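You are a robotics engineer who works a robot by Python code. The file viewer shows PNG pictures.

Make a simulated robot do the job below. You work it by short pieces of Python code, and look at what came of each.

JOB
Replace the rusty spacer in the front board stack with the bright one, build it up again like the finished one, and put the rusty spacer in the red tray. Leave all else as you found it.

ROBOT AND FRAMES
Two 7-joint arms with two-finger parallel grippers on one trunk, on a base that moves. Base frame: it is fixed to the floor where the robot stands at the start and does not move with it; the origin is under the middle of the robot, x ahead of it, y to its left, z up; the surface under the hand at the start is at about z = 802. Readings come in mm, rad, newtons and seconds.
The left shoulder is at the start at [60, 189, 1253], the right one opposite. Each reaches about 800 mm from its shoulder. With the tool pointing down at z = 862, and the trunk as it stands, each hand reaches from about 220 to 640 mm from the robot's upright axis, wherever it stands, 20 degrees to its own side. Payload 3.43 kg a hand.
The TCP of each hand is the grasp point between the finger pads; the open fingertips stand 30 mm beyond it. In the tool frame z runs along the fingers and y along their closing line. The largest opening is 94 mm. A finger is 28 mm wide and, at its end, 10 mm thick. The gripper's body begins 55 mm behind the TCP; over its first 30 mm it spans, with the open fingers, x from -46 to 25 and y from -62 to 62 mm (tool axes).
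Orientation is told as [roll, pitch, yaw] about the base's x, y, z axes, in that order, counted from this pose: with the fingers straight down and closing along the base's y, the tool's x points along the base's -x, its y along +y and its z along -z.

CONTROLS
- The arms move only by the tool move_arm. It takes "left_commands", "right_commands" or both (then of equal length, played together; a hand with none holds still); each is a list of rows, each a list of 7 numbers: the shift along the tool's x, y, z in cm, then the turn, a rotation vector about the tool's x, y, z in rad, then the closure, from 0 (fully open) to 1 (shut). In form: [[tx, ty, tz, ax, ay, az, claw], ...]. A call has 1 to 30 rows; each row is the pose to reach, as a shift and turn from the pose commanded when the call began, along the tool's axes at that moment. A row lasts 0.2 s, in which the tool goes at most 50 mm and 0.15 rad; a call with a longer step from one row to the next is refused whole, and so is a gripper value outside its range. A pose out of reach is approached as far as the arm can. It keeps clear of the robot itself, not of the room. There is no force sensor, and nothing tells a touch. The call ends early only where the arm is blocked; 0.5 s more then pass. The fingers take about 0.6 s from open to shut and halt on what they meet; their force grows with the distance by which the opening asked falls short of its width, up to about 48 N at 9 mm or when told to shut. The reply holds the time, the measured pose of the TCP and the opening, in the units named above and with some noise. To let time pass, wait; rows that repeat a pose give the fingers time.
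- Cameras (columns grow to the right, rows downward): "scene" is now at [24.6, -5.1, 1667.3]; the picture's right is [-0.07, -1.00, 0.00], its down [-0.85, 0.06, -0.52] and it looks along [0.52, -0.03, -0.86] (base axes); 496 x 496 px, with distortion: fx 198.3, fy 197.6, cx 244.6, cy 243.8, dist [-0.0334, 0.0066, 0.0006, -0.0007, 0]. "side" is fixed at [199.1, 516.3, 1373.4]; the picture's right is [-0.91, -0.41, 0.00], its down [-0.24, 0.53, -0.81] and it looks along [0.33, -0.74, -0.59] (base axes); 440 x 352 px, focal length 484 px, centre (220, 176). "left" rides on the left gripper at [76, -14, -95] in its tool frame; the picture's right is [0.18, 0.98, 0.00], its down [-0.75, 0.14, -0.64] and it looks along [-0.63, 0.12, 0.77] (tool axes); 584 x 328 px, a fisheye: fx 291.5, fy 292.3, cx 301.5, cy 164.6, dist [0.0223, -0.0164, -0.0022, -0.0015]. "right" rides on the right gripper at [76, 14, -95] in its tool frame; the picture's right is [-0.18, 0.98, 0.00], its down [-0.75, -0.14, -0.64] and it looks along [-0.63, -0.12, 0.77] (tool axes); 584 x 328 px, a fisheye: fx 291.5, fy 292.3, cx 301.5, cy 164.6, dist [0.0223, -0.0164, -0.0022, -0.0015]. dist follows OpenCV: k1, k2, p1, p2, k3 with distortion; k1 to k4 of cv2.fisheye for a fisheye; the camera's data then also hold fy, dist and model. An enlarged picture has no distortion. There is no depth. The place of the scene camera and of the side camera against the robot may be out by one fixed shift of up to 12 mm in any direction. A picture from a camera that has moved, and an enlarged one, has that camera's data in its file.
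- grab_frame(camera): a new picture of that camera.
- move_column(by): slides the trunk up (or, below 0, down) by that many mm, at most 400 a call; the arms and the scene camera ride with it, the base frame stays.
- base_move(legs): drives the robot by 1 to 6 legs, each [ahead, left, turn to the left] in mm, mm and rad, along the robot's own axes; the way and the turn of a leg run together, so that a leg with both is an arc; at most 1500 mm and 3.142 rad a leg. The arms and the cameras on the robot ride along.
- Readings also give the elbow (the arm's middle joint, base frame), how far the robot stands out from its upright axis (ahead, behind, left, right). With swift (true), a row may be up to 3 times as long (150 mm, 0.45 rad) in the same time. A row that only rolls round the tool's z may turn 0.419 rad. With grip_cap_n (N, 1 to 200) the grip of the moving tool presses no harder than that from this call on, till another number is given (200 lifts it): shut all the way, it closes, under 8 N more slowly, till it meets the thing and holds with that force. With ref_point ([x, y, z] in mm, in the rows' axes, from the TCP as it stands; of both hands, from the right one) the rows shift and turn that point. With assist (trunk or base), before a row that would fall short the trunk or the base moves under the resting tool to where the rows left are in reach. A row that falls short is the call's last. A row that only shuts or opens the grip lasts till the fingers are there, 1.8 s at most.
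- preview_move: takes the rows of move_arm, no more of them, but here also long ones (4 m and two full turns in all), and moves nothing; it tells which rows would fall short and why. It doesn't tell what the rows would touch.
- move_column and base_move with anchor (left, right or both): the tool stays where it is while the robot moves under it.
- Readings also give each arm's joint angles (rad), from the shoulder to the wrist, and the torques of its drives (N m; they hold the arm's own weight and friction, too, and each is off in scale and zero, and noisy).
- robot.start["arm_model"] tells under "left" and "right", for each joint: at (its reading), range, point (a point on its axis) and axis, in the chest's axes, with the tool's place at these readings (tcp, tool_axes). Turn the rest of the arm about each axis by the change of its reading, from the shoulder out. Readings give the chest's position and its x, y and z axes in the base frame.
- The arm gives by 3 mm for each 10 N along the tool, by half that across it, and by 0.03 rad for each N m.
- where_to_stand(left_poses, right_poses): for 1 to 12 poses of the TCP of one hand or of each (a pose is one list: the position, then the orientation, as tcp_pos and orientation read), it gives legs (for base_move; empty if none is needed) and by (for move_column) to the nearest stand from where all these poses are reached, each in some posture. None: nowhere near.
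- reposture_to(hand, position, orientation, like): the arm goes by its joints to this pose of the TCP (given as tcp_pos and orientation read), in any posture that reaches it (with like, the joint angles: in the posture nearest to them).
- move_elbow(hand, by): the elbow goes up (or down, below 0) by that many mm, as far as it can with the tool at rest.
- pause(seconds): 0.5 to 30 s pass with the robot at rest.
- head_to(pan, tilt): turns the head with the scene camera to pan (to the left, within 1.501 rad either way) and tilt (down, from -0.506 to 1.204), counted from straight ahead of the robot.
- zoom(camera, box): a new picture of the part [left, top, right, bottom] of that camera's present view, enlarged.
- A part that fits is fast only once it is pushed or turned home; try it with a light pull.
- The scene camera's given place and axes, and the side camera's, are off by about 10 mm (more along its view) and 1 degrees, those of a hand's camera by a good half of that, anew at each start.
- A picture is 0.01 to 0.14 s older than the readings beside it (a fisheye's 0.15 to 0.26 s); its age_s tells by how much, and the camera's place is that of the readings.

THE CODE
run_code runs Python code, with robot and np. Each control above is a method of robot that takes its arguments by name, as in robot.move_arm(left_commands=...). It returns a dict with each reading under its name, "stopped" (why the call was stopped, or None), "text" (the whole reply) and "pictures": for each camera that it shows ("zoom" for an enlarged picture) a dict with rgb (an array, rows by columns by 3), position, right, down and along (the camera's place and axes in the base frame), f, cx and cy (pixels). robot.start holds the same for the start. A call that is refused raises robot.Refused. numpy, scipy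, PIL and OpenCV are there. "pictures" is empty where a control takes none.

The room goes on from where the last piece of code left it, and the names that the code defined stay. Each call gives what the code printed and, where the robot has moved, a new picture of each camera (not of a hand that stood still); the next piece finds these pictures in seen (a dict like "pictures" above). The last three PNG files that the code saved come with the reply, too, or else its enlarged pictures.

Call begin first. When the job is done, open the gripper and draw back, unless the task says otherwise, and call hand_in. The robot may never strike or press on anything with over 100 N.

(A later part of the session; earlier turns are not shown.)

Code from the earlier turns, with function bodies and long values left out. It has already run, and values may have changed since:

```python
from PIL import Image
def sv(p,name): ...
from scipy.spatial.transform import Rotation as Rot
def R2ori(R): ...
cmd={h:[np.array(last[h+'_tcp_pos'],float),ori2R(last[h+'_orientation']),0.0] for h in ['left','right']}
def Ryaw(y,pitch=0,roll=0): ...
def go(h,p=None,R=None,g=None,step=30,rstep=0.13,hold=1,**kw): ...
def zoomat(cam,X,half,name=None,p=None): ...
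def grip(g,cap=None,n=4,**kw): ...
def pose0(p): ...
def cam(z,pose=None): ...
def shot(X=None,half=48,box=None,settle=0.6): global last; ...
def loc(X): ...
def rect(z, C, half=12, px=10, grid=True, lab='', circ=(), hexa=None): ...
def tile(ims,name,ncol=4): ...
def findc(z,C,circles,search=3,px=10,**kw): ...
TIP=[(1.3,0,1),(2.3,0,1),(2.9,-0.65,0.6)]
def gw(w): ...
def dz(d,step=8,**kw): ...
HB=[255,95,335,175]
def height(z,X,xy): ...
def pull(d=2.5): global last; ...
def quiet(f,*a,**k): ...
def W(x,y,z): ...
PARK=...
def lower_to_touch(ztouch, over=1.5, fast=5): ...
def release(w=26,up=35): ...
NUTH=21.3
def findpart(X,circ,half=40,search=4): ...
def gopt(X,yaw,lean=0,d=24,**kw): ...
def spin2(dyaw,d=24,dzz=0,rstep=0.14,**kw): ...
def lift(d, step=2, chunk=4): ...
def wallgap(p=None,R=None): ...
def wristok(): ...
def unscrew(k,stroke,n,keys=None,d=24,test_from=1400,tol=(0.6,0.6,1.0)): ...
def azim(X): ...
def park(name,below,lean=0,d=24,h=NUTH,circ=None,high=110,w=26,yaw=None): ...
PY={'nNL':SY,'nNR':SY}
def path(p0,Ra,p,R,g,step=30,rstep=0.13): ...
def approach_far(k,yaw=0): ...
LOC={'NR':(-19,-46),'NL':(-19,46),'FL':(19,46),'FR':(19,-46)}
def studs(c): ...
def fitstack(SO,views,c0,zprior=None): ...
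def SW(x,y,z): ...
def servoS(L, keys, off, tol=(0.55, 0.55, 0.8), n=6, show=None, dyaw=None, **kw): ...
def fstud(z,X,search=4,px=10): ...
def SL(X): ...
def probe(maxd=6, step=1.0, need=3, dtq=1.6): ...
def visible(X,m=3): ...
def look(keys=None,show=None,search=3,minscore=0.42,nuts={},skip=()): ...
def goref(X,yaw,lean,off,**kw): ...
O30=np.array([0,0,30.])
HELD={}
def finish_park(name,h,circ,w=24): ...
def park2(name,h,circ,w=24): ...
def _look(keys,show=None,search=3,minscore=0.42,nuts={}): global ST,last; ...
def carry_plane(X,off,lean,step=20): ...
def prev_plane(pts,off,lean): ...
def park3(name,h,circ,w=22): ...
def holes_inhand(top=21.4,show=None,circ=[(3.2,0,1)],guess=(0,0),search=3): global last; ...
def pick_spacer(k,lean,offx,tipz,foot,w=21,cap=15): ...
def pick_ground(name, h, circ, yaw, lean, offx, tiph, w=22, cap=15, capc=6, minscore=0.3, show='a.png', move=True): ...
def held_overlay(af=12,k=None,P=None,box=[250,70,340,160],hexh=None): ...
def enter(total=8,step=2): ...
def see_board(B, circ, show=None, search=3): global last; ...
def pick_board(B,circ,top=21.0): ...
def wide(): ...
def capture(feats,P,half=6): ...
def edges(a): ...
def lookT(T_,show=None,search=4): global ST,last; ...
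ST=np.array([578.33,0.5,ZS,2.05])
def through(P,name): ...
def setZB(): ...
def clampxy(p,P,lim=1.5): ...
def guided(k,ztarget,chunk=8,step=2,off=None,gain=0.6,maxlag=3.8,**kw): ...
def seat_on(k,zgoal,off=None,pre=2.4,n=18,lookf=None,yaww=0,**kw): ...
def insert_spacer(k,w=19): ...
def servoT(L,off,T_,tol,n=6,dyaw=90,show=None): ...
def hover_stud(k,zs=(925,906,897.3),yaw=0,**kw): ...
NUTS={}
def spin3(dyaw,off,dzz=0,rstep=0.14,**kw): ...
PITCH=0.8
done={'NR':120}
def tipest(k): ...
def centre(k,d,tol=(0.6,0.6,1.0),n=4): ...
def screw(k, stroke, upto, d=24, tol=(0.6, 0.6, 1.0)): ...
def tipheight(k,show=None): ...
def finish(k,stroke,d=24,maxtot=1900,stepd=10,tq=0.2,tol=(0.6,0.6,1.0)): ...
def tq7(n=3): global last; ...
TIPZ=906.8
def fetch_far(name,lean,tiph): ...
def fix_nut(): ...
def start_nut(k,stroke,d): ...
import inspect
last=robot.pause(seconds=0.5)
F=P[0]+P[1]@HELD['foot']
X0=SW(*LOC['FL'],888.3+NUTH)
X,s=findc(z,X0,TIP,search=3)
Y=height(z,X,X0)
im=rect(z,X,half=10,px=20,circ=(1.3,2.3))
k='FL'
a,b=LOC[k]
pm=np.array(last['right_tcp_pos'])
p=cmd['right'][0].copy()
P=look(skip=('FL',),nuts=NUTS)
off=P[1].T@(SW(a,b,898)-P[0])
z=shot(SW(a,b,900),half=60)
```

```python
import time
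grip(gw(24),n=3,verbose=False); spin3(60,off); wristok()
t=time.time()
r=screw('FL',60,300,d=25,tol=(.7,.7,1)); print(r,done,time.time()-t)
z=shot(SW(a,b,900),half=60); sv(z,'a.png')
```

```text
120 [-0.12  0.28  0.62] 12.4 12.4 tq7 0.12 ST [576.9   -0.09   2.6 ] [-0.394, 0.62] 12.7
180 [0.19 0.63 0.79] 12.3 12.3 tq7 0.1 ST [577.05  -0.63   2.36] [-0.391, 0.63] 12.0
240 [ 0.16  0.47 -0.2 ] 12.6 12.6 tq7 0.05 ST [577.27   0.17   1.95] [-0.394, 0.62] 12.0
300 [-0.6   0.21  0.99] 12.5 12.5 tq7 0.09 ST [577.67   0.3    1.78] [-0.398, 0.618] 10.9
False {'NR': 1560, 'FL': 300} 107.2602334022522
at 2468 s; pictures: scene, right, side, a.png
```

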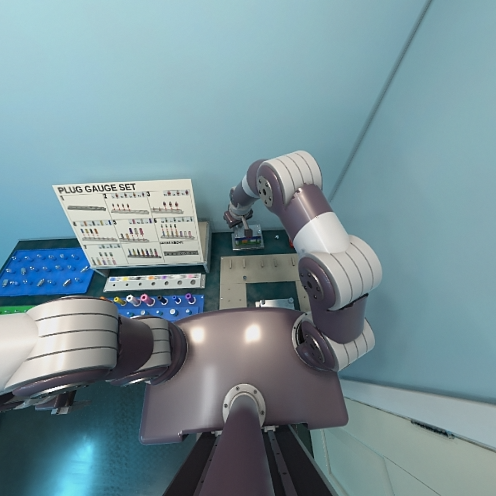

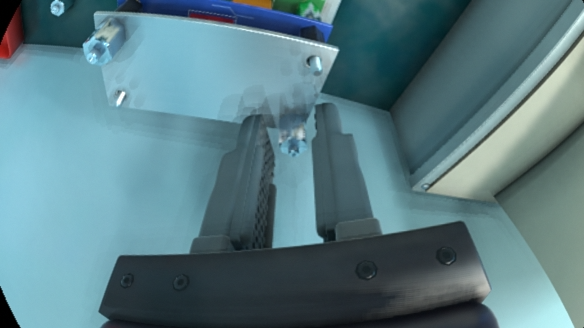

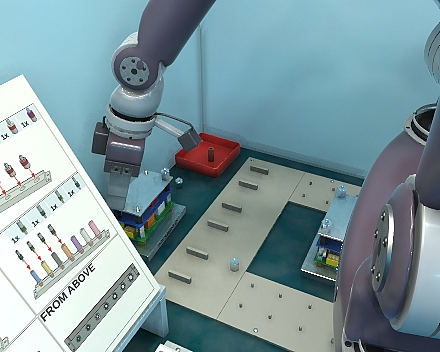

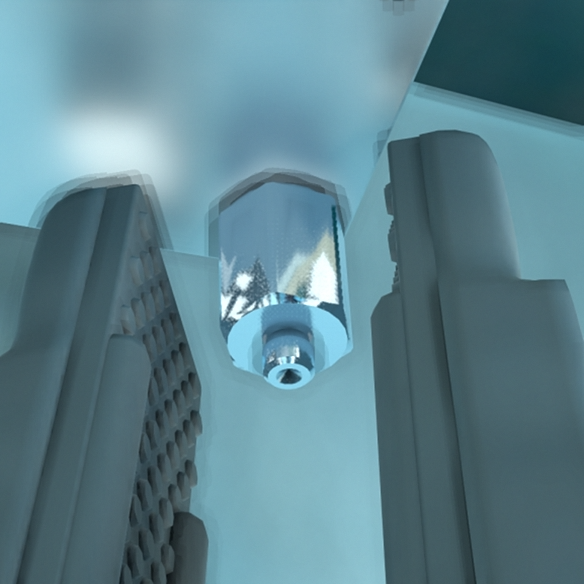

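```python
t=time.time()
r=screw('FL',60,600,d=25,tol=(.7,.7,1)); print(r,done,time.time()-t)
z=shot(SW(a,b,900),half=60); sv(z,'a.png')
```

```text
360 [-0.4   0.24  0.64] 12.3 12.3 tq7 0.06 ST [578.25  -0.07   1.56] [-0.391, 0.625] 9.6
420 [ 0.37 -0.48  0.55] 12.5 12.5 tq7 0.07 ST [578.51  -0.24   1.2 ] [-0.401, 0.613] 9.6
480 [0.55 0.01 0.31] 12.4 12.4 tq7 -0.07 ST [578.92  -0.39   1.22] [-0.396, 0.618] 10.6
540 [-0.23  0.2   0.58] 12.7 12.7 tq7 0.06 ST [578.67  -0.03   1.21] [-0.396, 0.621] 9.2
600 [ 0.59 -0.05 -0.22] 12.2 12.2 tq7 0.11 ST [578.74  -0.26   1.3 ] [-0.403, 0.611] 10.0
False {'NR': 1560, 'FL': 600} 120.44818878173828
at 2511 s; pictures: scene, side, a.png
```

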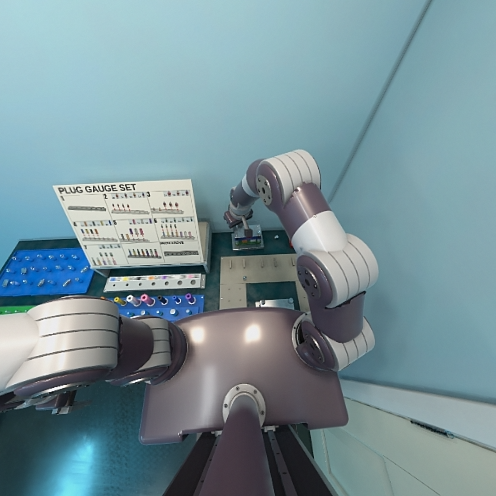

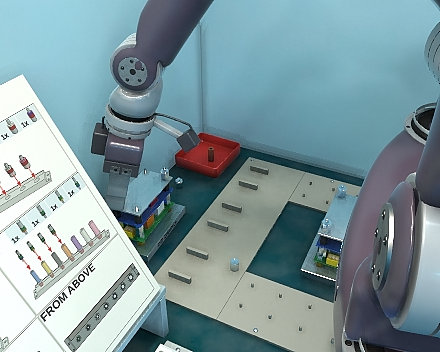

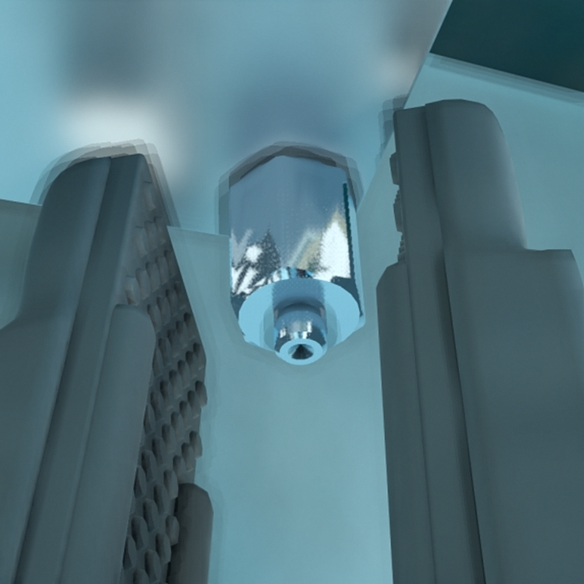

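```python
t=time.time()
r=screw('FL',60,960,d=25,tol=(.7,.7,1)); print(r,done,time.time()-t)
z=shot(SW(a,b,900),half=60); sv(z,'a.png')
```

```text
660 [ 0.49 -0.49 -0.8 ] 12.5 12.5 tq7 -0.01 ST [579.15   0.62   1.38] [-0.401, 0.616] 9.5
720 [ 0.42 -0.13  0.74] 12.3 12.3 tq7 0.06 ST [578.99   0.     1.35] [-0.407, 0.606] 9.6
780 [ 0.19  0.07 -0.98] 12.2 12.2 tq7 0.12 ST [579.35  -0.27   1.33] [-0.407, 0.599] 9.6
840 [-0.19  0.18 -0.54] 12.3 12.3 tq7 0.07 ST [579.51   0.05   1.43] [-0.415, 0.597] 9.4
900 [ 0.06 -0.17  0.04] 12.5 12.5 tq7 0.07 ST [579.09   0.24   1.3 ] [-0.412, 0.595] 9.8
960 [ 0.03 -0.54  0.64] 12.4 12.4 tq7 0.1 ST [578.56   0.41   1.32] [-0.407, 0.599] 9.8
False {'NR': 1560, 'FL': 960} 149.24310636520386
at 2564 s; pictures: scene, side, a.png
```

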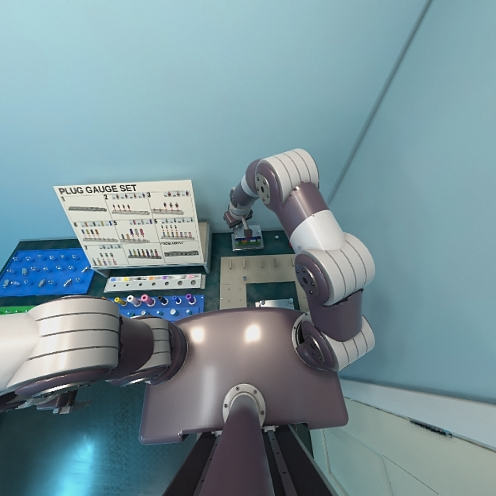

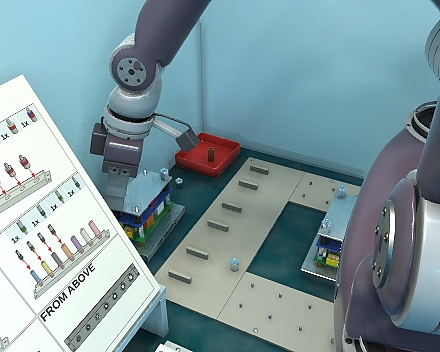

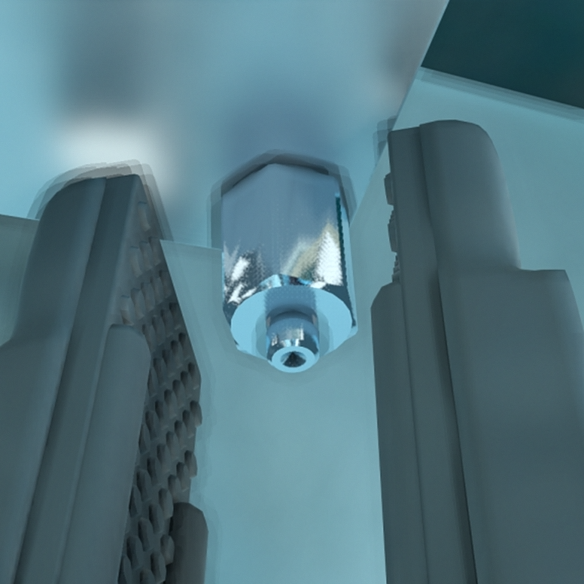

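```python
t=time.time()
r=screw('FL',60,1320,d=25,tol=(.7,.7,1)); print(r,done,time.time()-t)
tipheight('FL'); print(tipest('FL'))
z=shot(SW(a,b,900),half=60); sv(z,'a.png')
```

```text
1020 [-0.53  0.21  0.3 ] 12.5 12.5 tq7 0.08 ST [579.15   0.42   1.76] [-0.417, 0.595] 9.8
1080 [ 0.05 -0.18  0.63] 12.5 12.5 tq7 0.06 ST [579.32  -0.08   1.6 ] [-0.412, 0.599] 10.1
1140 [ 0.57 -0.28  0.37] 12.3 12.3 tq7 -0.06 ST [579.64   0.36   1.67] [-0.414, 0.593] 10.1
1200 [-0.14  0.47 -0.86] 12.4 12.4 tq7 0.07 ST [579.51   0.21   1.98] [-0.414, 0.597] 8.9
1260 [0.09 0.2  0.88] 12.4 12.4 tq7 0.12 ST [579.55   0.65   1.67] [-0.417, 0.588] 8.3
1320 [ 0.36 -0.31  0.23] 12.2 12.2 tq7 0.16 ST [580.31   0.13   1.59] [-0.421, 0.585] 8.9
False {'NR': 1560, 'FL': 1320} 145.1497688293457
 look [592.35  44.41 921.88] yaw 28.24 ST [580.     0.17 895.14   1.65] [('NR', 0.54), ('FR', 0.73)] res 0.03
FL tip z 907.18 side [ 0.05 -0.16] 0.71
907.1999999999999
at 2618 s; pictures: scene, side, a.png
```

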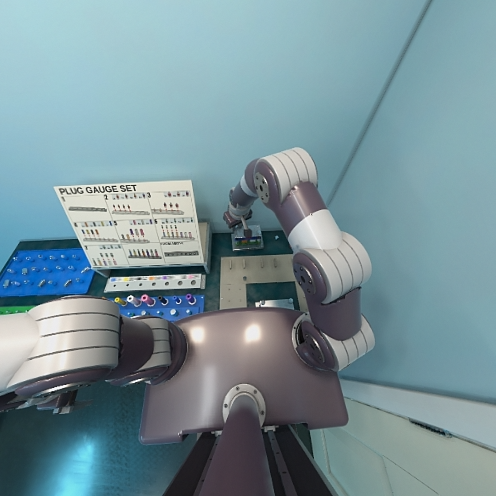

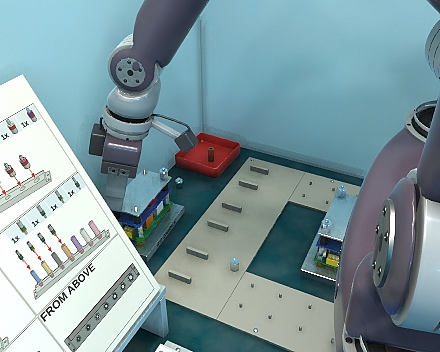

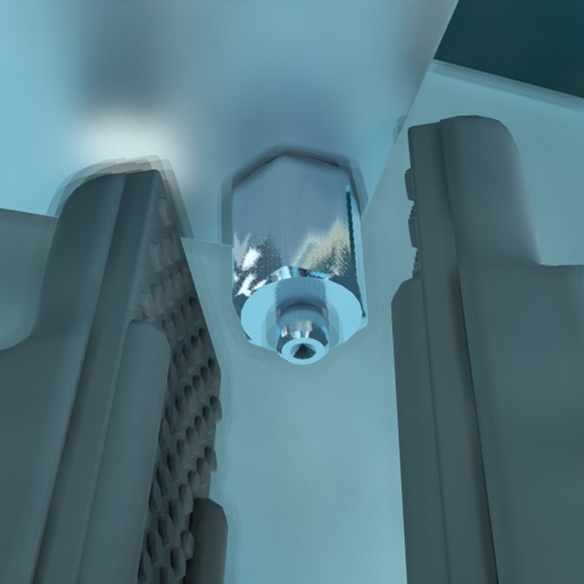

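```python
r=finish('FL',60,d=25,tq=0.25,maxtot=1560,tol=(.7,.7,1)); print(r,done,ST)
z=shot(SW(a,b,900),half=60); sv(z,'a.png')
```

```text
[0.34 0.03 0.45] 12.4 [(1330, 12.4, 0.13, 0.1), (1340, 12.4, 0.14, 0.4), (1350, 12.4, 0.11, 0.2), (1360, 12.4, -0.01, 0.1), (1370, 12.4, 0.13, 0.5), (1380, 12.4, 0.17, 0.1)]
[-0.1  -0.28  0.04] 12.3 [(1390, 12.3, 0.09, 0.4), (1400, 12.3, 0.19, 0.7), (1410, 12.3, 0.16, 0.5), (1420, 12.3, 0.14, 0.7), (1430, 12.3, 0.16, 0.6), (1440, 12.3, 0.18, 0.3)]
[ 0.3  -0.26  0.6 ] 12.6 [(1450, 12.6, -0.01, 0.3), (1460, 12.6, 0.24, 0.5), (1470, 12.6, 0.14, 0.7), (1480, 12.6, 0.31, 0.6)]
resistance at 1480
40 {'NR': 1560, 'FL': 1480} [580.64   0.39 895.14   1.68]
at 2649 s; pictures: scene, right, side, a.png
```

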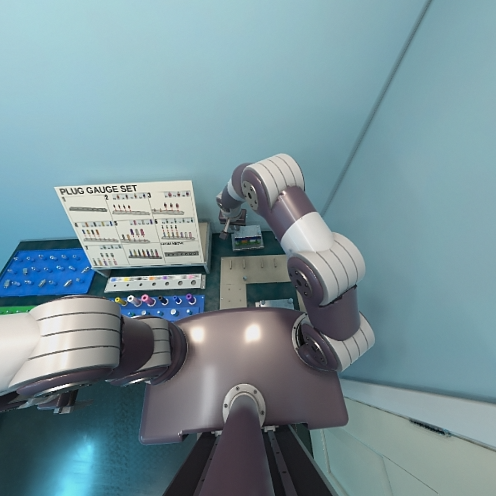

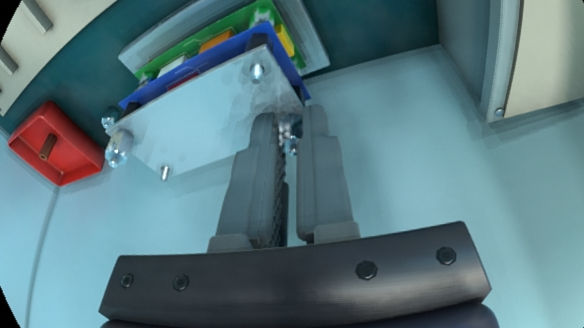

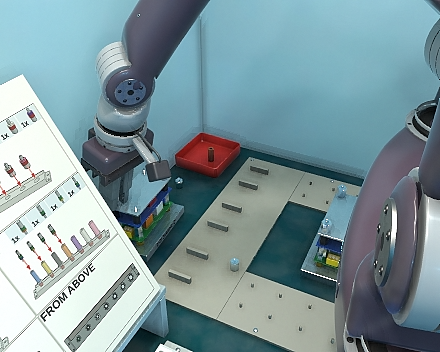

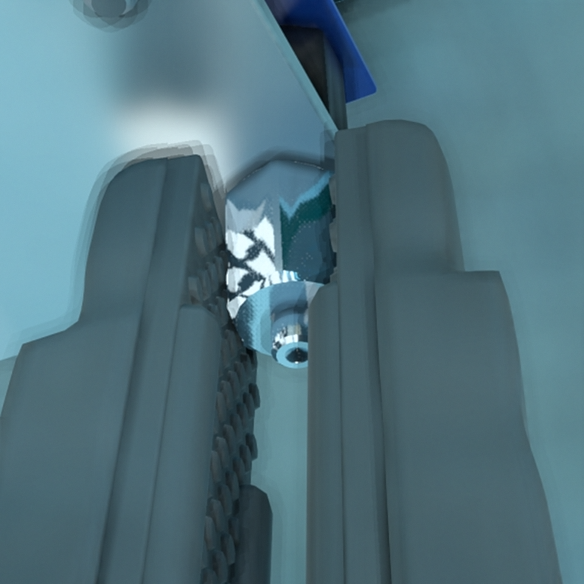

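```python
def tsteps(k,n,d,stepd=10):
    log=[]
    for i in range(n):
        spin2(-stepd,d,-PITCH*stepd/360); done[k]+=stepd
        lagy=np.degrees(last['right_orientation'][2]-R2ori(cmd['right'][1])[2])
        log.append((done[k],last['right_gripper_width'],last['right_joint torques'][6],round(float(lagy),1)))
        if abs(last['right_joint torques'][6])>0.38 or lagy>2.0: print('stop'); break
    print(log); return i+1
n=tsteps('FL',2,25)
grip(gw(24),n=3,verbose=False); spin2(40+10*n,25); wristok()
P,e=centre('FL',25,(.7,.7,1)); print(ST,e)
grip(1.0,cap=30,n=6,verbose=False)
n=tsteps('FL',4,25)
z=shot(SW(a,b,900),half=60); sv(z,'a.png')
```

```text
[(1490, 12.6, 0.17, 0.6), (1500, 12.6, 0.21, 0.5)]
[581.21   0.45 895.14   1.82] [-0.62 -0.46 -0.22]
[(1510, 12.2, 0.27, 0.6), (1520, 12.2, 0.33, 0.5), (1530, 12.3, 0.09, 0.4), (1540, 13.4, 0.32, 0.7)]
at 2663 s; pictures: scene, side, a.png
```

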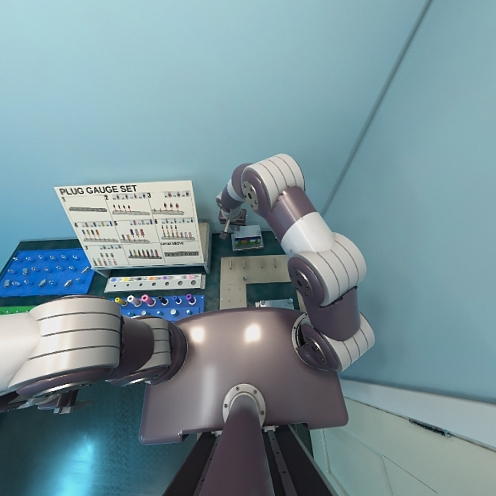

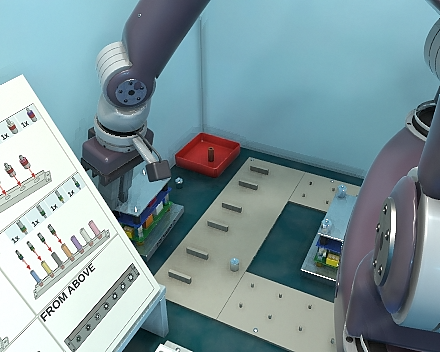

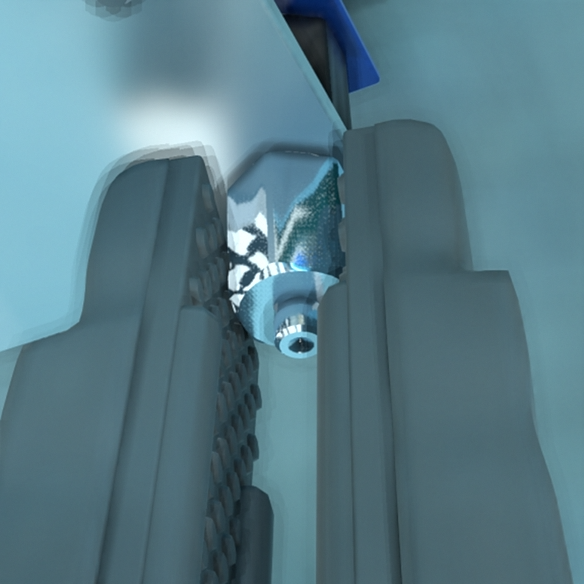

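```python
grip(gw(24),n=3,verbose=False); spin2(40,25); wristok(); done['FL']=1560
NUTS['FL']=TIPZ
tipheight('FL')
dz(35,step=10,verbose=False)
gopt(SW(-19,-46,935),0,10,25,verbose=False); wristok()
gopt(SW(-19,-46,920),0,10,25,verbose=False)
P=look(nuts=NUTS); print(last['right_joint angles'])
z=shot(SW(-19,-46,900),half=36); z['pose']=P; sv(z,'a.png')
im=rect(z,SW(-19,-46,TIPZ-NUTH+16.6),half=12,px=20,circ=(6.5,7.5)); (im if hasattr(im,'save') else Image.fromarray(im)).save('b.png')
```

```text
look [593.55  43.82 921.05] yaw 28.02 ST [581.28   0.7  895.14   2.12] [('NR', 0.55), ('FR', 0.76)] res 0.05
FL tip z 907.14 side [-0.    0.01] 0.7
 look [557.76 -49.32 945.12] yaw 0.25 ST [581.22   0.03 895.14   2.  ] [('NR', 0.58), ('NL', 0.68), ('FL', 0.44)] res 0.03
[-0.232, 0.461, 0.394, 1.744, -0.094, 0.37, 0.312]
at 2671 s; pictures: scene, right, side, a.png, b.png
```

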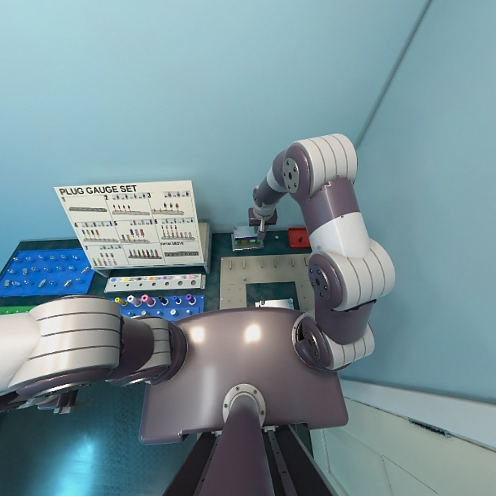

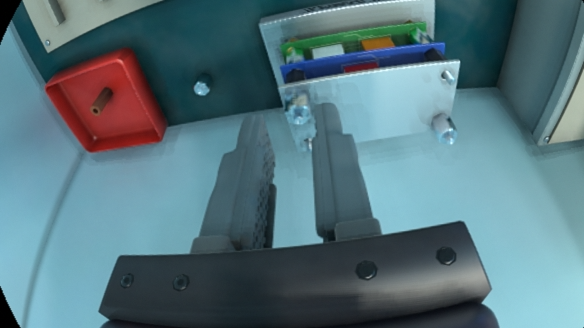

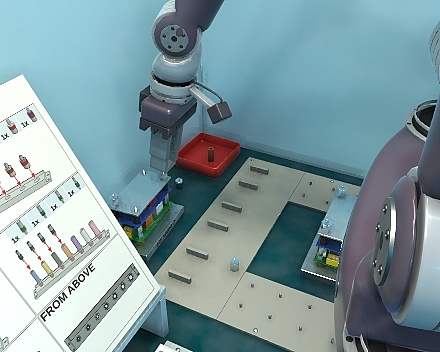

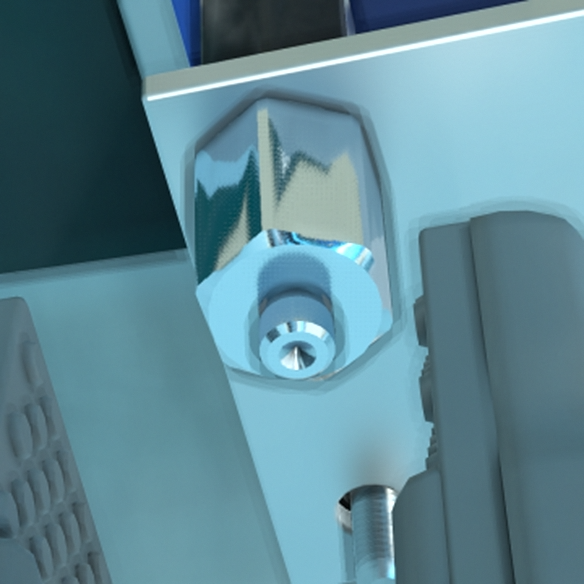

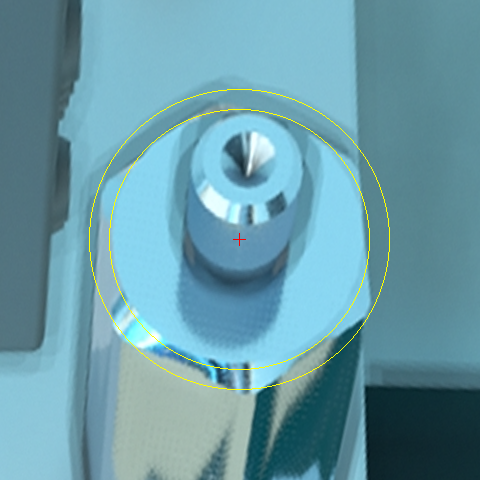

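```python
done['NR']=1560
gopt(SW(-19,-46,912),6.5,10,25,verbose=False); gopt(SW(-19,-46,897.7),6.5,10,25,step=5,verbose=False)
P,e=quiet(servoS,(-19,-46,897.2),None,np.array([0,0,25]),tol=(.7,.6,1),n=4,nuts=NUTS); print(e,ST)
grip(1.0,cap=30,n=6,verbose=False); print(last['right_gripper_width'],last['right_tcp_pos'],last['right_joint torques'])
def dragstep(dx,dy,dyaw):
    p0,Ra,g=cmd['right']; c=p0+Ra@[0,0,25]; R=Rot.from_euler('z',dyaw,degrees=True).as_matrix()@Ra
    go('right',c+[dx,dy,0]-R@[0,0,25],R,verbose=False,hold=2,step=1)
    print(cmd['right'][0].round(1),last['right_tcp_pos'],last['right_gripper_width'],last['right_joint torques'])
for i in range(4):
    dragstep(-1,-0.1,-0.3)
P=look(nuts=NUTS,skip=('NR',))
z2=zoomat('side',SW(0,0,850),56,'b.png')
```

```text
[ 0.   -0.59 -0.61] [580.84   0.83 895.14   2.03]
12.4 [559.2, -46.5, 922.6] [-1.09, -12.19, -5.89, -1.68, -0.32, 0.16, 0.05]
[561.1 -45.1 920.2] [559.2, -46.5, 922.6] 12.4 [-1.45, -12.11, -5.73, -1.87, -0.25, 0.18, 0.03]
[560.1 -45.2 920.2] [559.2, -46.5, 922.6] 12.4 [-1.12, -12.19, -6.22, -1.54, -0.05, 0.18, -0.02]
[559.1 -45.2 920.2] [559.1, -46.5, 922.5] 12.4 [-0.86, -10.51, -4.83, -0.75, -0.31, 0.91, 0.1]
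[558.1 -45.3 920.2] [559.0, -46.5, 922.5] 12.4 [-1.97, -11.55, -4.88, -0.44, -0.13, 0.93, 0.06]
 look [559.32 -46.37 922.18] yaw 5.76 ST [581.19   0.82 895.14   2.02] [('NL', 0.63)] res 0.01
at 2681 s; pictures: scene, right, side, b.png
```

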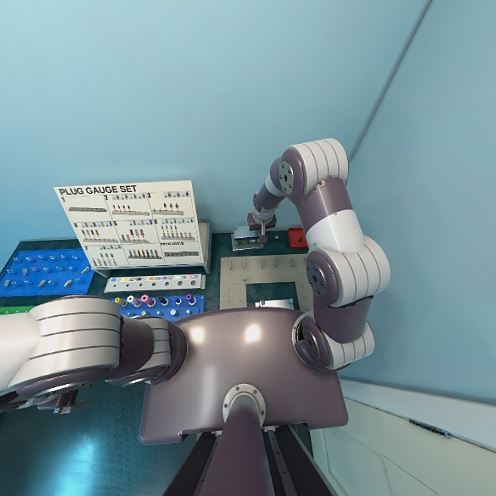

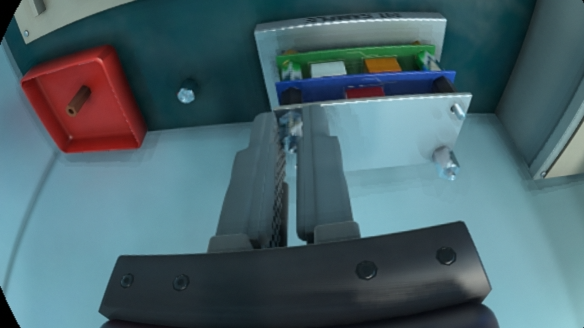

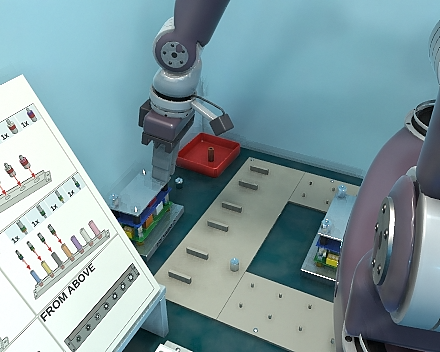

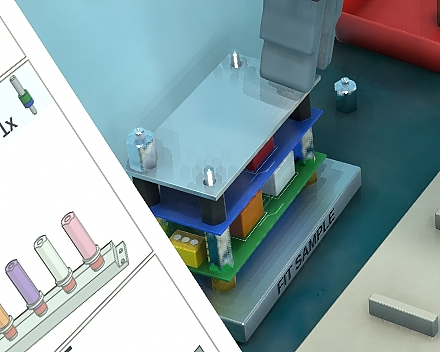

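```python
zref=z2
dz(2.3,step=1,verbose=False); print(last['right_tcp_pos'],last['right_joint torques'])
for i in range(3):
    dragstep(-1,-0.3,-0.3)
P=look(nuts=NUTS,skip=('NR',))
z2=zoomat('side',SW(0,0,850),56,'b.png')
```

```text
[558.3, -46.7, 922.8] [-1.97, -12.56, -5.52, -0.23, -0.13, 0.83, 0.01]
[557.1 -45.6 922.5] [558.0, -46.7, 922.9] 12.4 [-0.96, -11.61, -4.91, -0.1, -0.15, 1.52, 0.1]
[556.1 -45.9 922.5] [558.3, -45.3, 922.4] 12.4 [-0.93, -11.44, -4.82, 0.09, -0.11, 1.59, 0.0]
[555.1 -46.2 922.5] [554.5, -47.2, 922.3] 12.4 [0.07, -11.09, -4.76, 0.48, -0.35, 1.79, 0.04]
 look [556.6  -46.78 922.08] yaw 4.88 ST [579.5    0.53 895.14   2.58] [('NL', 0.71), ('FL', 0.45)] res 0.26
at 2685 s; pictures: scene, right, side, b.png
```

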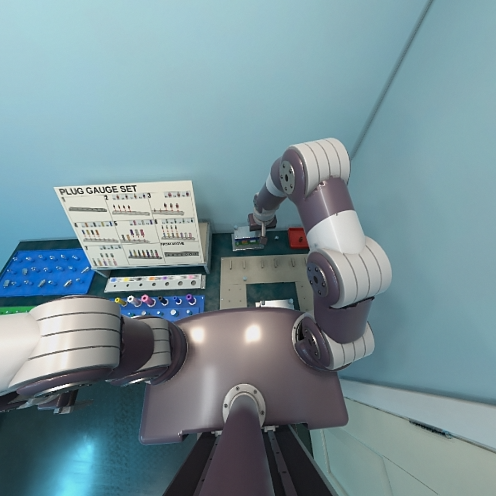

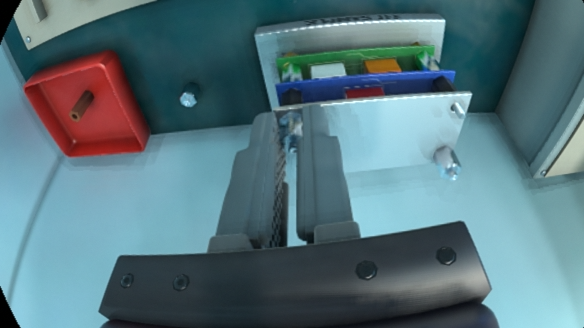

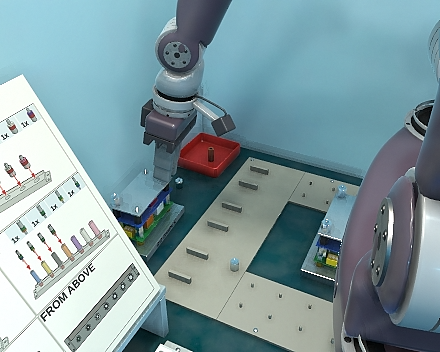

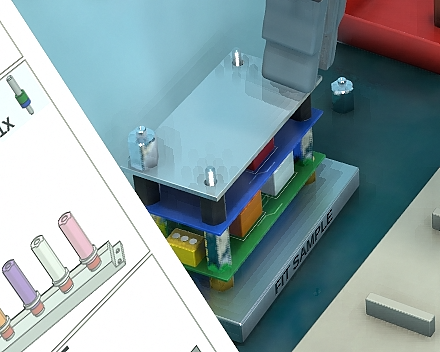

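```python
for i in range(5):
    dragstep(1,0.15,0.36)
last=robot.pause(seconds=0.5); print(last['right_tcp_pos'],last['right_joint torques'])
P=look(nuts=NUTS,skip=('NR',))
z2=zoomat('side',SW(0,0,850),56,'b.png')
```

```text
[556.1 -46.  922.5] [554.8, -47.2, 922.3] 12.4 [-0.63, -12.02, -4.82, 0.14, -0.25, 1.37, 0.07]
[557.1 -45.9 922.5] [556.6, -46.8, 923.0] 12.4 [-0.72, -12.52, -5.22, -0.52, -0.25, 0.87, -0.12]
[558.1 -45.8 922.5] [556.6, -46.8, 923.0] 12.4 [-0.93, -12.37, -5.73, -0.85, -0.42, 1.08, 0.02]
[559.1 -45.7 922.5] [558.3, -46.2, 920.8] 12.4 [-1.45, -12.63, -5.56, -1.23, -0.26, 0.82, 0.05]
[560.1 -45.5 922.5] [558.6, -46.2, 920.7] 12.4 [-0.45, -13.52, -6.7, -1.4, -0.39, 0.64, -0.06]
[558.6, -46.2, 920.7] [-0.39, -13.49, -6.88, -1.71, -0.34, 0.7, -0.07]
 look [558.24 -46.62 921.43] yaw 6.28 ST [580.24   0.15 895.14   2.57] [('NL', 0.61)] res 0.01
at 2691 s; pictures: scene, side, b.png
```

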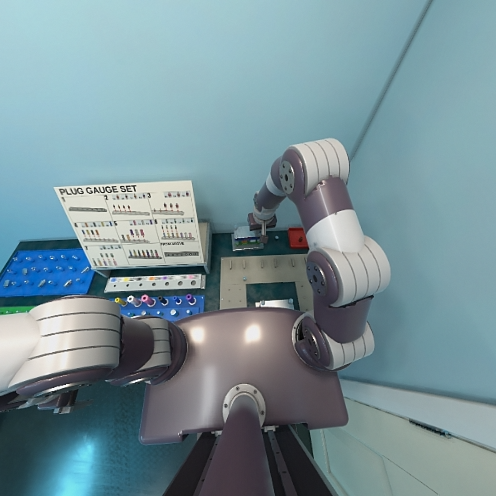

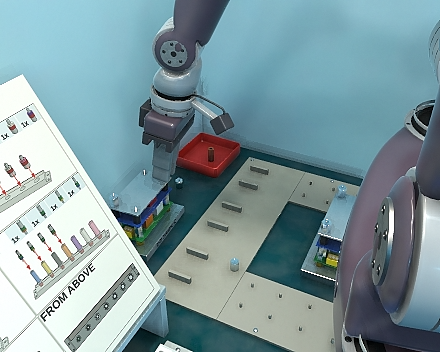

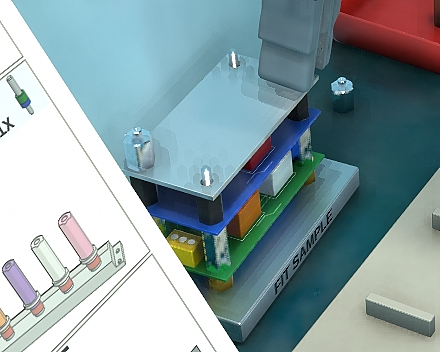

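```python
dragstep(0.7,0,0.1)
release(24,25)
gopt([545,-5,945],0,0,30,verbose=False)
P=look(nuts=NUTS); P=look(nuts=NUTS)
tipheight('NR'); tipheight('FL')
for lean in (15,18,20,22):
    g=[]
    for yaw in (28,10,-2,-15,-32):
        R=Ryaw(yaw,-lean); p=SW(19,-46,897.2)-R@[0,0,25]; g.append(wallgap(p,R))
    print(lean,g)
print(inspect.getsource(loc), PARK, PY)
z2=zoomat('side',SW(0,0,850),56,'b.png')
```

```text
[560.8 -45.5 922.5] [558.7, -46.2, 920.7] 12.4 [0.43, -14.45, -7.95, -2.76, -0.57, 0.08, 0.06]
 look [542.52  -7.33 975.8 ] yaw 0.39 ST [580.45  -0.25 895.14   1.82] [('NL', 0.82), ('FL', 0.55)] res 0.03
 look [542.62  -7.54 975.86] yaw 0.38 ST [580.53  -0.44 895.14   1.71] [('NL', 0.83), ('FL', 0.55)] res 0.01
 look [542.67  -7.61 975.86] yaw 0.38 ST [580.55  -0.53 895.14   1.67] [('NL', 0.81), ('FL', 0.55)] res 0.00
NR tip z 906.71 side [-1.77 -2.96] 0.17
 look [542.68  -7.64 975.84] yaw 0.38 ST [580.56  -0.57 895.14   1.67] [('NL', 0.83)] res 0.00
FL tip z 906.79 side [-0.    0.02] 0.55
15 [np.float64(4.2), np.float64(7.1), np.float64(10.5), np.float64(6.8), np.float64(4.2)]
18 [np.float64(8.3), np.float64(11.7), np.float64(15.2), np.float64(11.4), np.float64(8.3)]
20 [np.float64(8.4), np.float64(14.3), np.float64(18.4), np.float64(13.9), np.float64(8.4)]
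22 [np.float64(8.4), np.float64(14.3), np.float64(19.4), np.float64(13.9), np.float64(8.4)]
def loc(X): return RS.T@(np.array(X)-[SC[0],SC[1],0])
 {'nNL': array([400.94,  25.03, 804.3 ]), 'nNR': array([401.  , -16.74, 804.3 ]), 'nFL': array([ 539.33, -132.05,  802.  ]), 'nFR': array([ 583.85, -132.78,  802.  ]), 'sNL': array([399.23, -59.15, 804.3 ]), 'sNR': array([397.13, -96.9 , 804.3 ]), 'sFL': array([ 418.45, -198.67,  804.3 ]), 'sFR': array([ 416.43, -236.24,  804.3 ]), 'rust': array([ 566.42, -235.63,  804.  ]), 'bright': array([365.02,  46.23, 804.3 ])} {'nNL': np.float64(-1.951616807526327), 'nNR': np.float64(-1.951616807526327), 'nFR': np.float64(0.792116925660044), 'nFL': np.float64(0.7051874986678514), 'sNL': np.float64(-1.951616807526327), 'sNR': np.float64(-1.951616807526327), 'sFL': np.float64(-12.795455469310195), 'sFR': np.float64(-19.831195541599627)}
at 2698 s; pictures: scene, right, side, b.png
```

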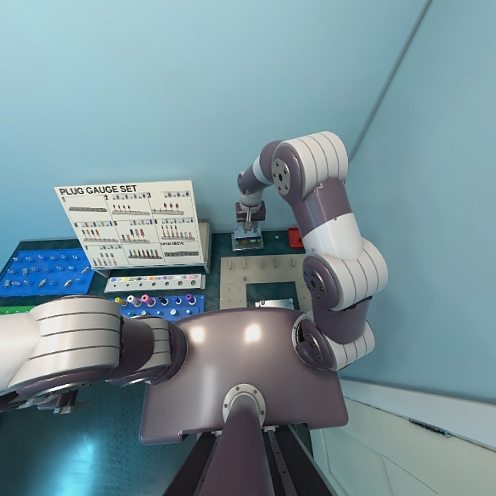

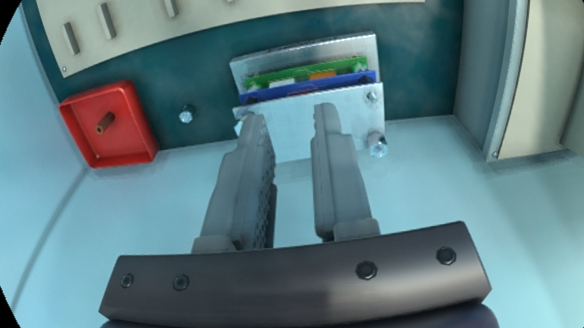

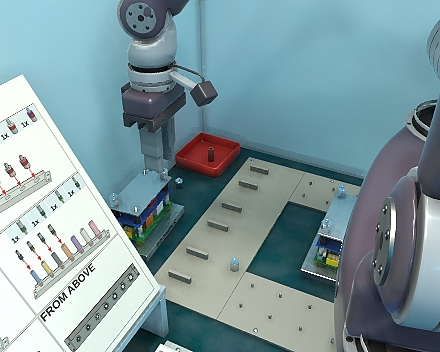

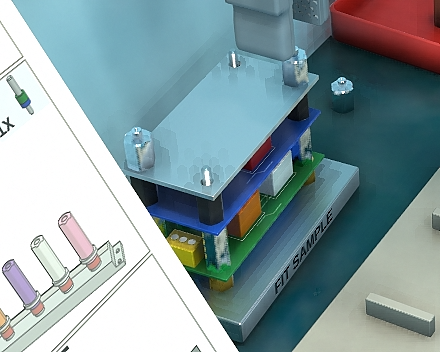

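```python
rays=[]
def addray(X0,half=30):
    z=shot(X0,half); X,s=findc(z,X0,TIP,search=5); c=cam(z)['position']; u=(X-c)/np.linalg.norm(X-c); rays.append((np.array(c),u)); print(X,s,u); return rect(z,X,half=12,px=10,circ=(1.3,2.3))
def tri():
    A=np.zeros((3,3)); bb=np.zeros(3)
    for c,u in rays: M=np.eye(3)-np.outer(u,u); A+=M; bb+=M@c
    X=np.linalg.solve(A,bb); return X,[round(float(np.linalg.norm((np.eye(3)-np.outer(u,u))@(X-c))),2) for c,u in rays]
Xn=PARK['nFR']+[0,0,NUTH]; ims=[]
grip(gw(40),n=3,verbose=False)
gopt([545,-80,945],azim([545,-80]),18,30,verbose=False); carry_plane(PARK['nFR']+[0,0,125],O30,18)
ims.append(addray(Xn))
goref(PARK['nFR']+[0,0,70],PY['nFR'],18,O30,verbose=False); ims.append(addray(Xn)); print(last['right_joint angles'],wallgap())
goref(PARK['nFR']+[0,0,32],PY['nFR'],18,O30,verbose=False,step=10); ims.append(addray(Xn)); print(last['right_joint angles'],wallgap())
print(tri()); tile(ims,'a.png')
```

```text
 carried [-0.007, 0.382, 0.436, 1.815, 0.017, 0.195, -0.024]
[ 584.04 -132.38  823.3 ] 0.47168736541244394 [ 0.51 -0.06 -0.86]
[ 584.03 -132.98  823.3 ] 0.48612207034807253 [ 0.63 -0.07 -0.78]
[-0.007, 0.503, 0.501, 1.759, 0.052, 0.066, -0.061] 30.0
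[ 582.4 -131.9  823.3] 0.6820406829158326 [ 0.74 -0.09 -0.67]
[-0.009, 0.534, 0.625, 1.655, 0.094, 0.017, -0.101] 30.0
(array([ 586.16, -132.74,  820.1 ]), [0.24, 0.63, 0.42])
at 2709 s; pictures: scene, right, side, a.png
```

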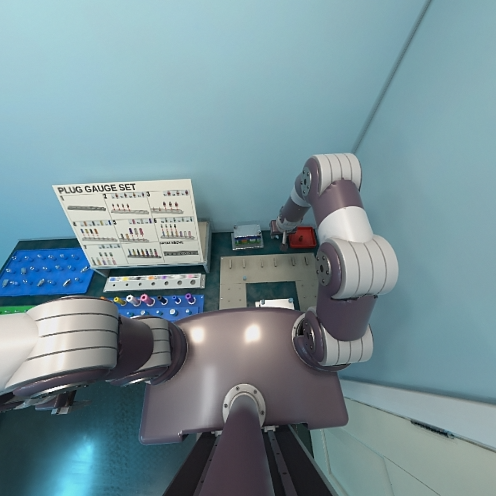

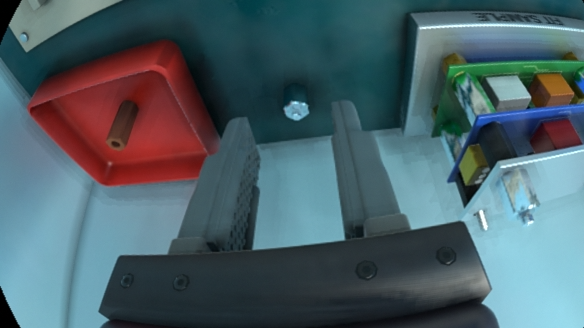

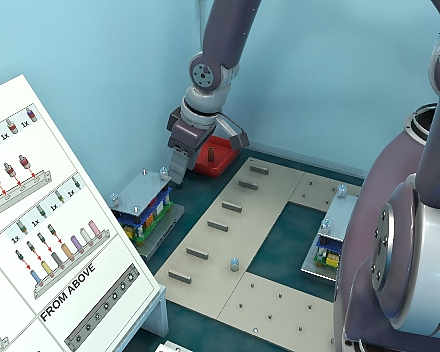

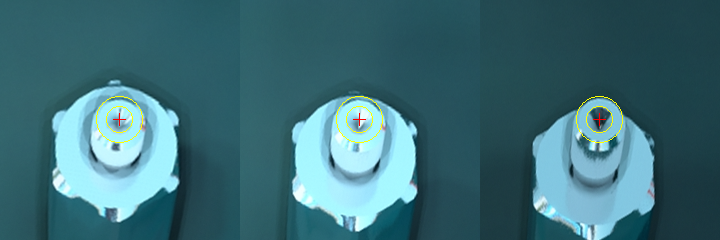

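```python
PARK['nFR']=np.array([585.5,-132.4,799.3]); lean=18
h0,h1=pick_ground('nFR',NUTH,TIP,PY['nFR'],lean,5*np.sin(np.radians(lean)),8.3,w=23,cap=30,minscore=0.42,show='b.png')
HELD.update(af=13,hexh=16.6); print(last['right_joint angles'],last['right_gripper_width'])
lift(8,step=2); dz(120,step=20,verbose=False); print(last['right_joint angles'])
d,s,im=fix_nut(); im2=held_overlay(af=13,hexh=16.6); im2.save('a.png')
```

```text
at [ 585.35 -132.59  799.3 ] err [-0.64 -0.27  0.1 ] 1
 at [ 586.7  -132.87  799.3 ] err [ 0.67 -0.45 -0.54] 3
right at [ 579.  -131.9  836.7] ypr [  0.92 -17.65  -0.17] err [-1.54 -0.94  0.52] rerr [-2.95  6.12  1.26] w 12.1
foot in hand [ 3.54  0.   38.15]
[-0.014, 0.59, 0.656, 1.58, 0.021, 0.007, -0.024] 12.1
[-0.016, 0.293, 0.525, 1.721, -0.003, 0.293, 0.002]
tip offset in hand [-1.74 -0.41  0.55] 0.61
at 2728 s; pictures: scene, right, side, b.png, a.png
```

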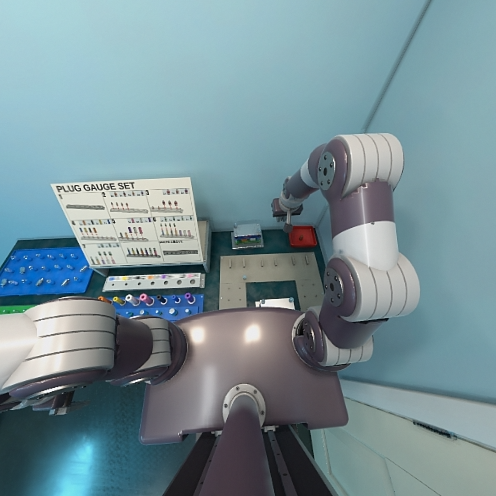

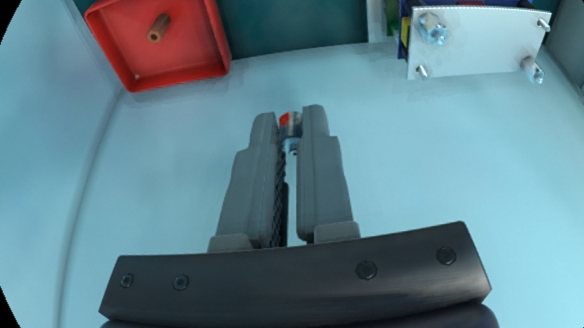

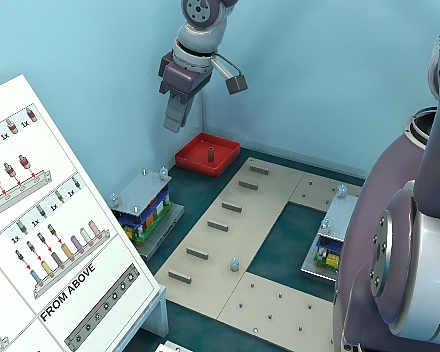

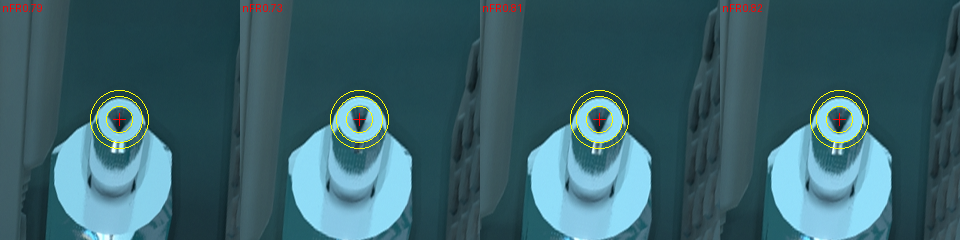

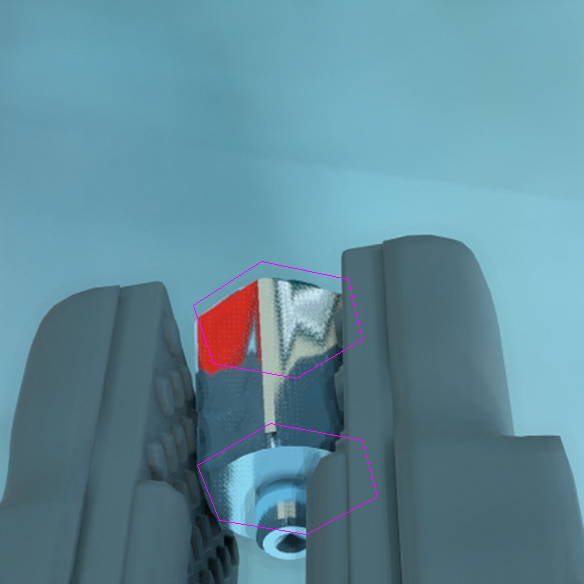

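```python
X=PARK['nFR']
for h in (h0,h1):
    p,R=pose0(h); print(p,h['tcp'][0],R.T@(X-p))
    Y,s=findc(h,X+[0,0,NUTH],TIP,search=3); print('  tip',Y,s,R.T@(Y-[0,0,NUTH]-p))
h2=shot(box=HB); p,R=pose0(h2); T0=p+R@HELD['foot']+[0,0,NUTH]; Y,s=findc(h2,T0,TIP,search=3); print(R.T@(Y-[0,0,NUTH]-p),s)
tile([Image.fromarray(h['rgb']) for h in (h0,h1,h2)],'a.png')
zs=zoomat('side',p+R@[0,0,30],20,'b.png')
```

```text
[ 578.42 -132.49  836.71] [ 578.6 -131.9  836.8] [ 3.54 -0.44 38.15]
  tip [ 586.8  -132.85  820.6 ] 0.7814683723566329 [ 3.44 -0.42 38.18]
[ 579.   -132.82  836.15] [ 579.  -131.9  836.7] [ 3.84 -0.11 37.45]
  tip [ 588.29 -133.03  820.6 ] 0.6478319878747518 [ 2.32 -0.29 37.93]
[ 1.75 -0.41 38.72] 0.6134091620745128
at 2728 s; pictures: scene, side, a.png, b.png
```

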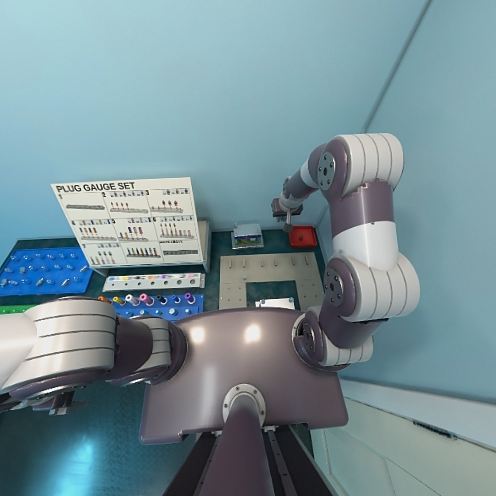

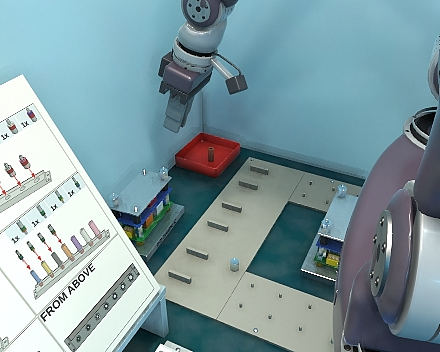

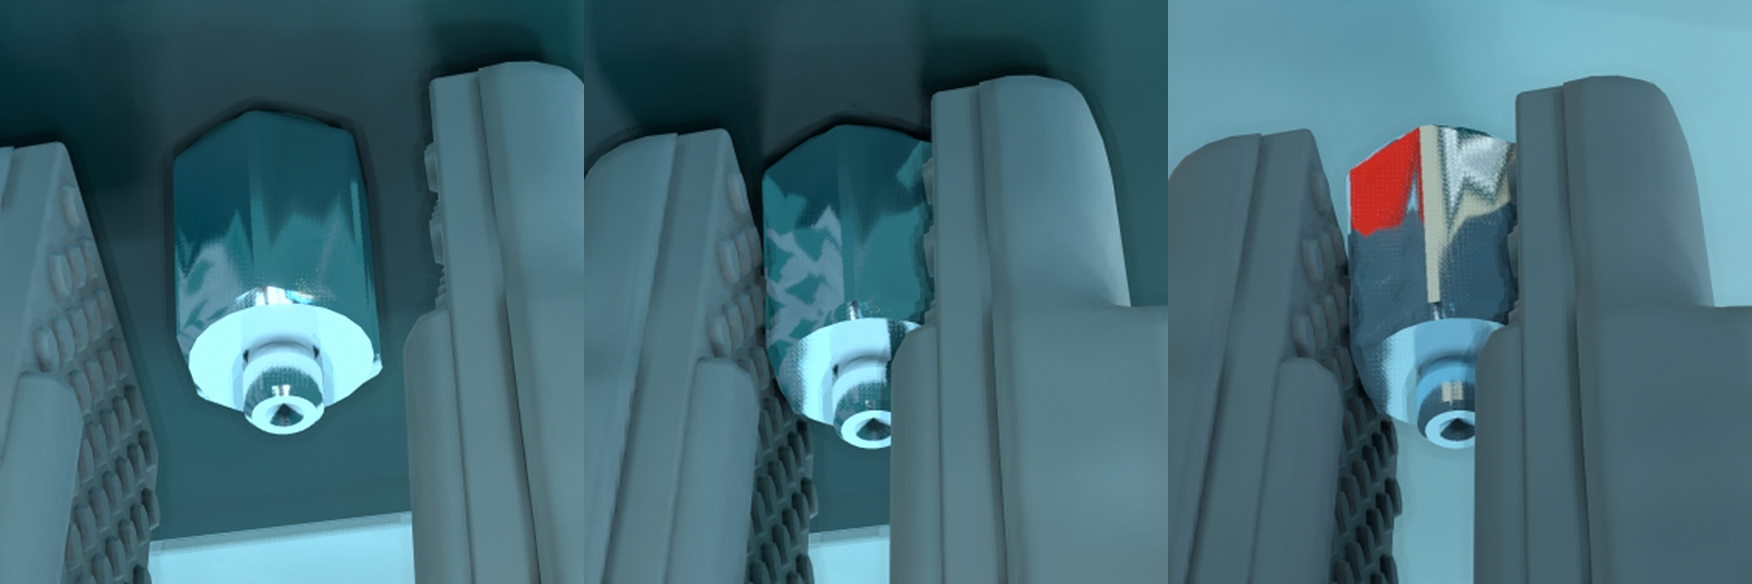

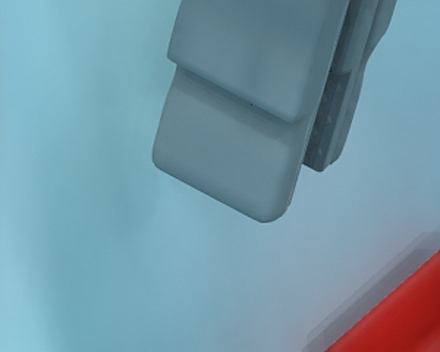

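```python
HELD['foot']=np.array([2.15,-0.3,38.15])
carry_plane(SW(8,-46,930),HELD['foot'],18)
im=hover_stud('FR',yaw=28-ST[3],skip=('FR',),nuts=NUTS); im.save('a.png'); wristok()
im=held_overlay(af=13,hexh=16.6,k='FR',P=quiet(look,skip=('FR',),nuts=NUTS)); im.save('b.png')
```

```text
carried [-0.206, 0.311, 0.513, 1.695, -0.012, 0.311, 0.014]
[-0.38  0.45  0.87] [580.83  -0.05 895.14   1.73]
 look [592.4  -48.11 935.01] yaw 27.89 ST [579.97   0.46 895.14   1.65] [('NR', 0.71), ('NL', 0.83)] res 0.05
 look [591.65 -49.76 935.08] yaw 27.90 ST [580.54   0.36 895.14   1.69] [('NR', 0.73), ('NL', 0.82), ('FL', 0.43)] res 0.07
 look [592.42 -49.23 934.55] yaw 27.89 ST [580.35   0.28 895.14   1.69] [('NR', 0.74), ('NL', 0.84)] res 0.02
servo err [-0.28 -0.11 -0.25] yaw 0.00 after 2
[-0.28 -0.11 -0.25] [0.33, 0.314] 7.5
at 2741 s; pictures: scene, right, side, a.png, b.png
```

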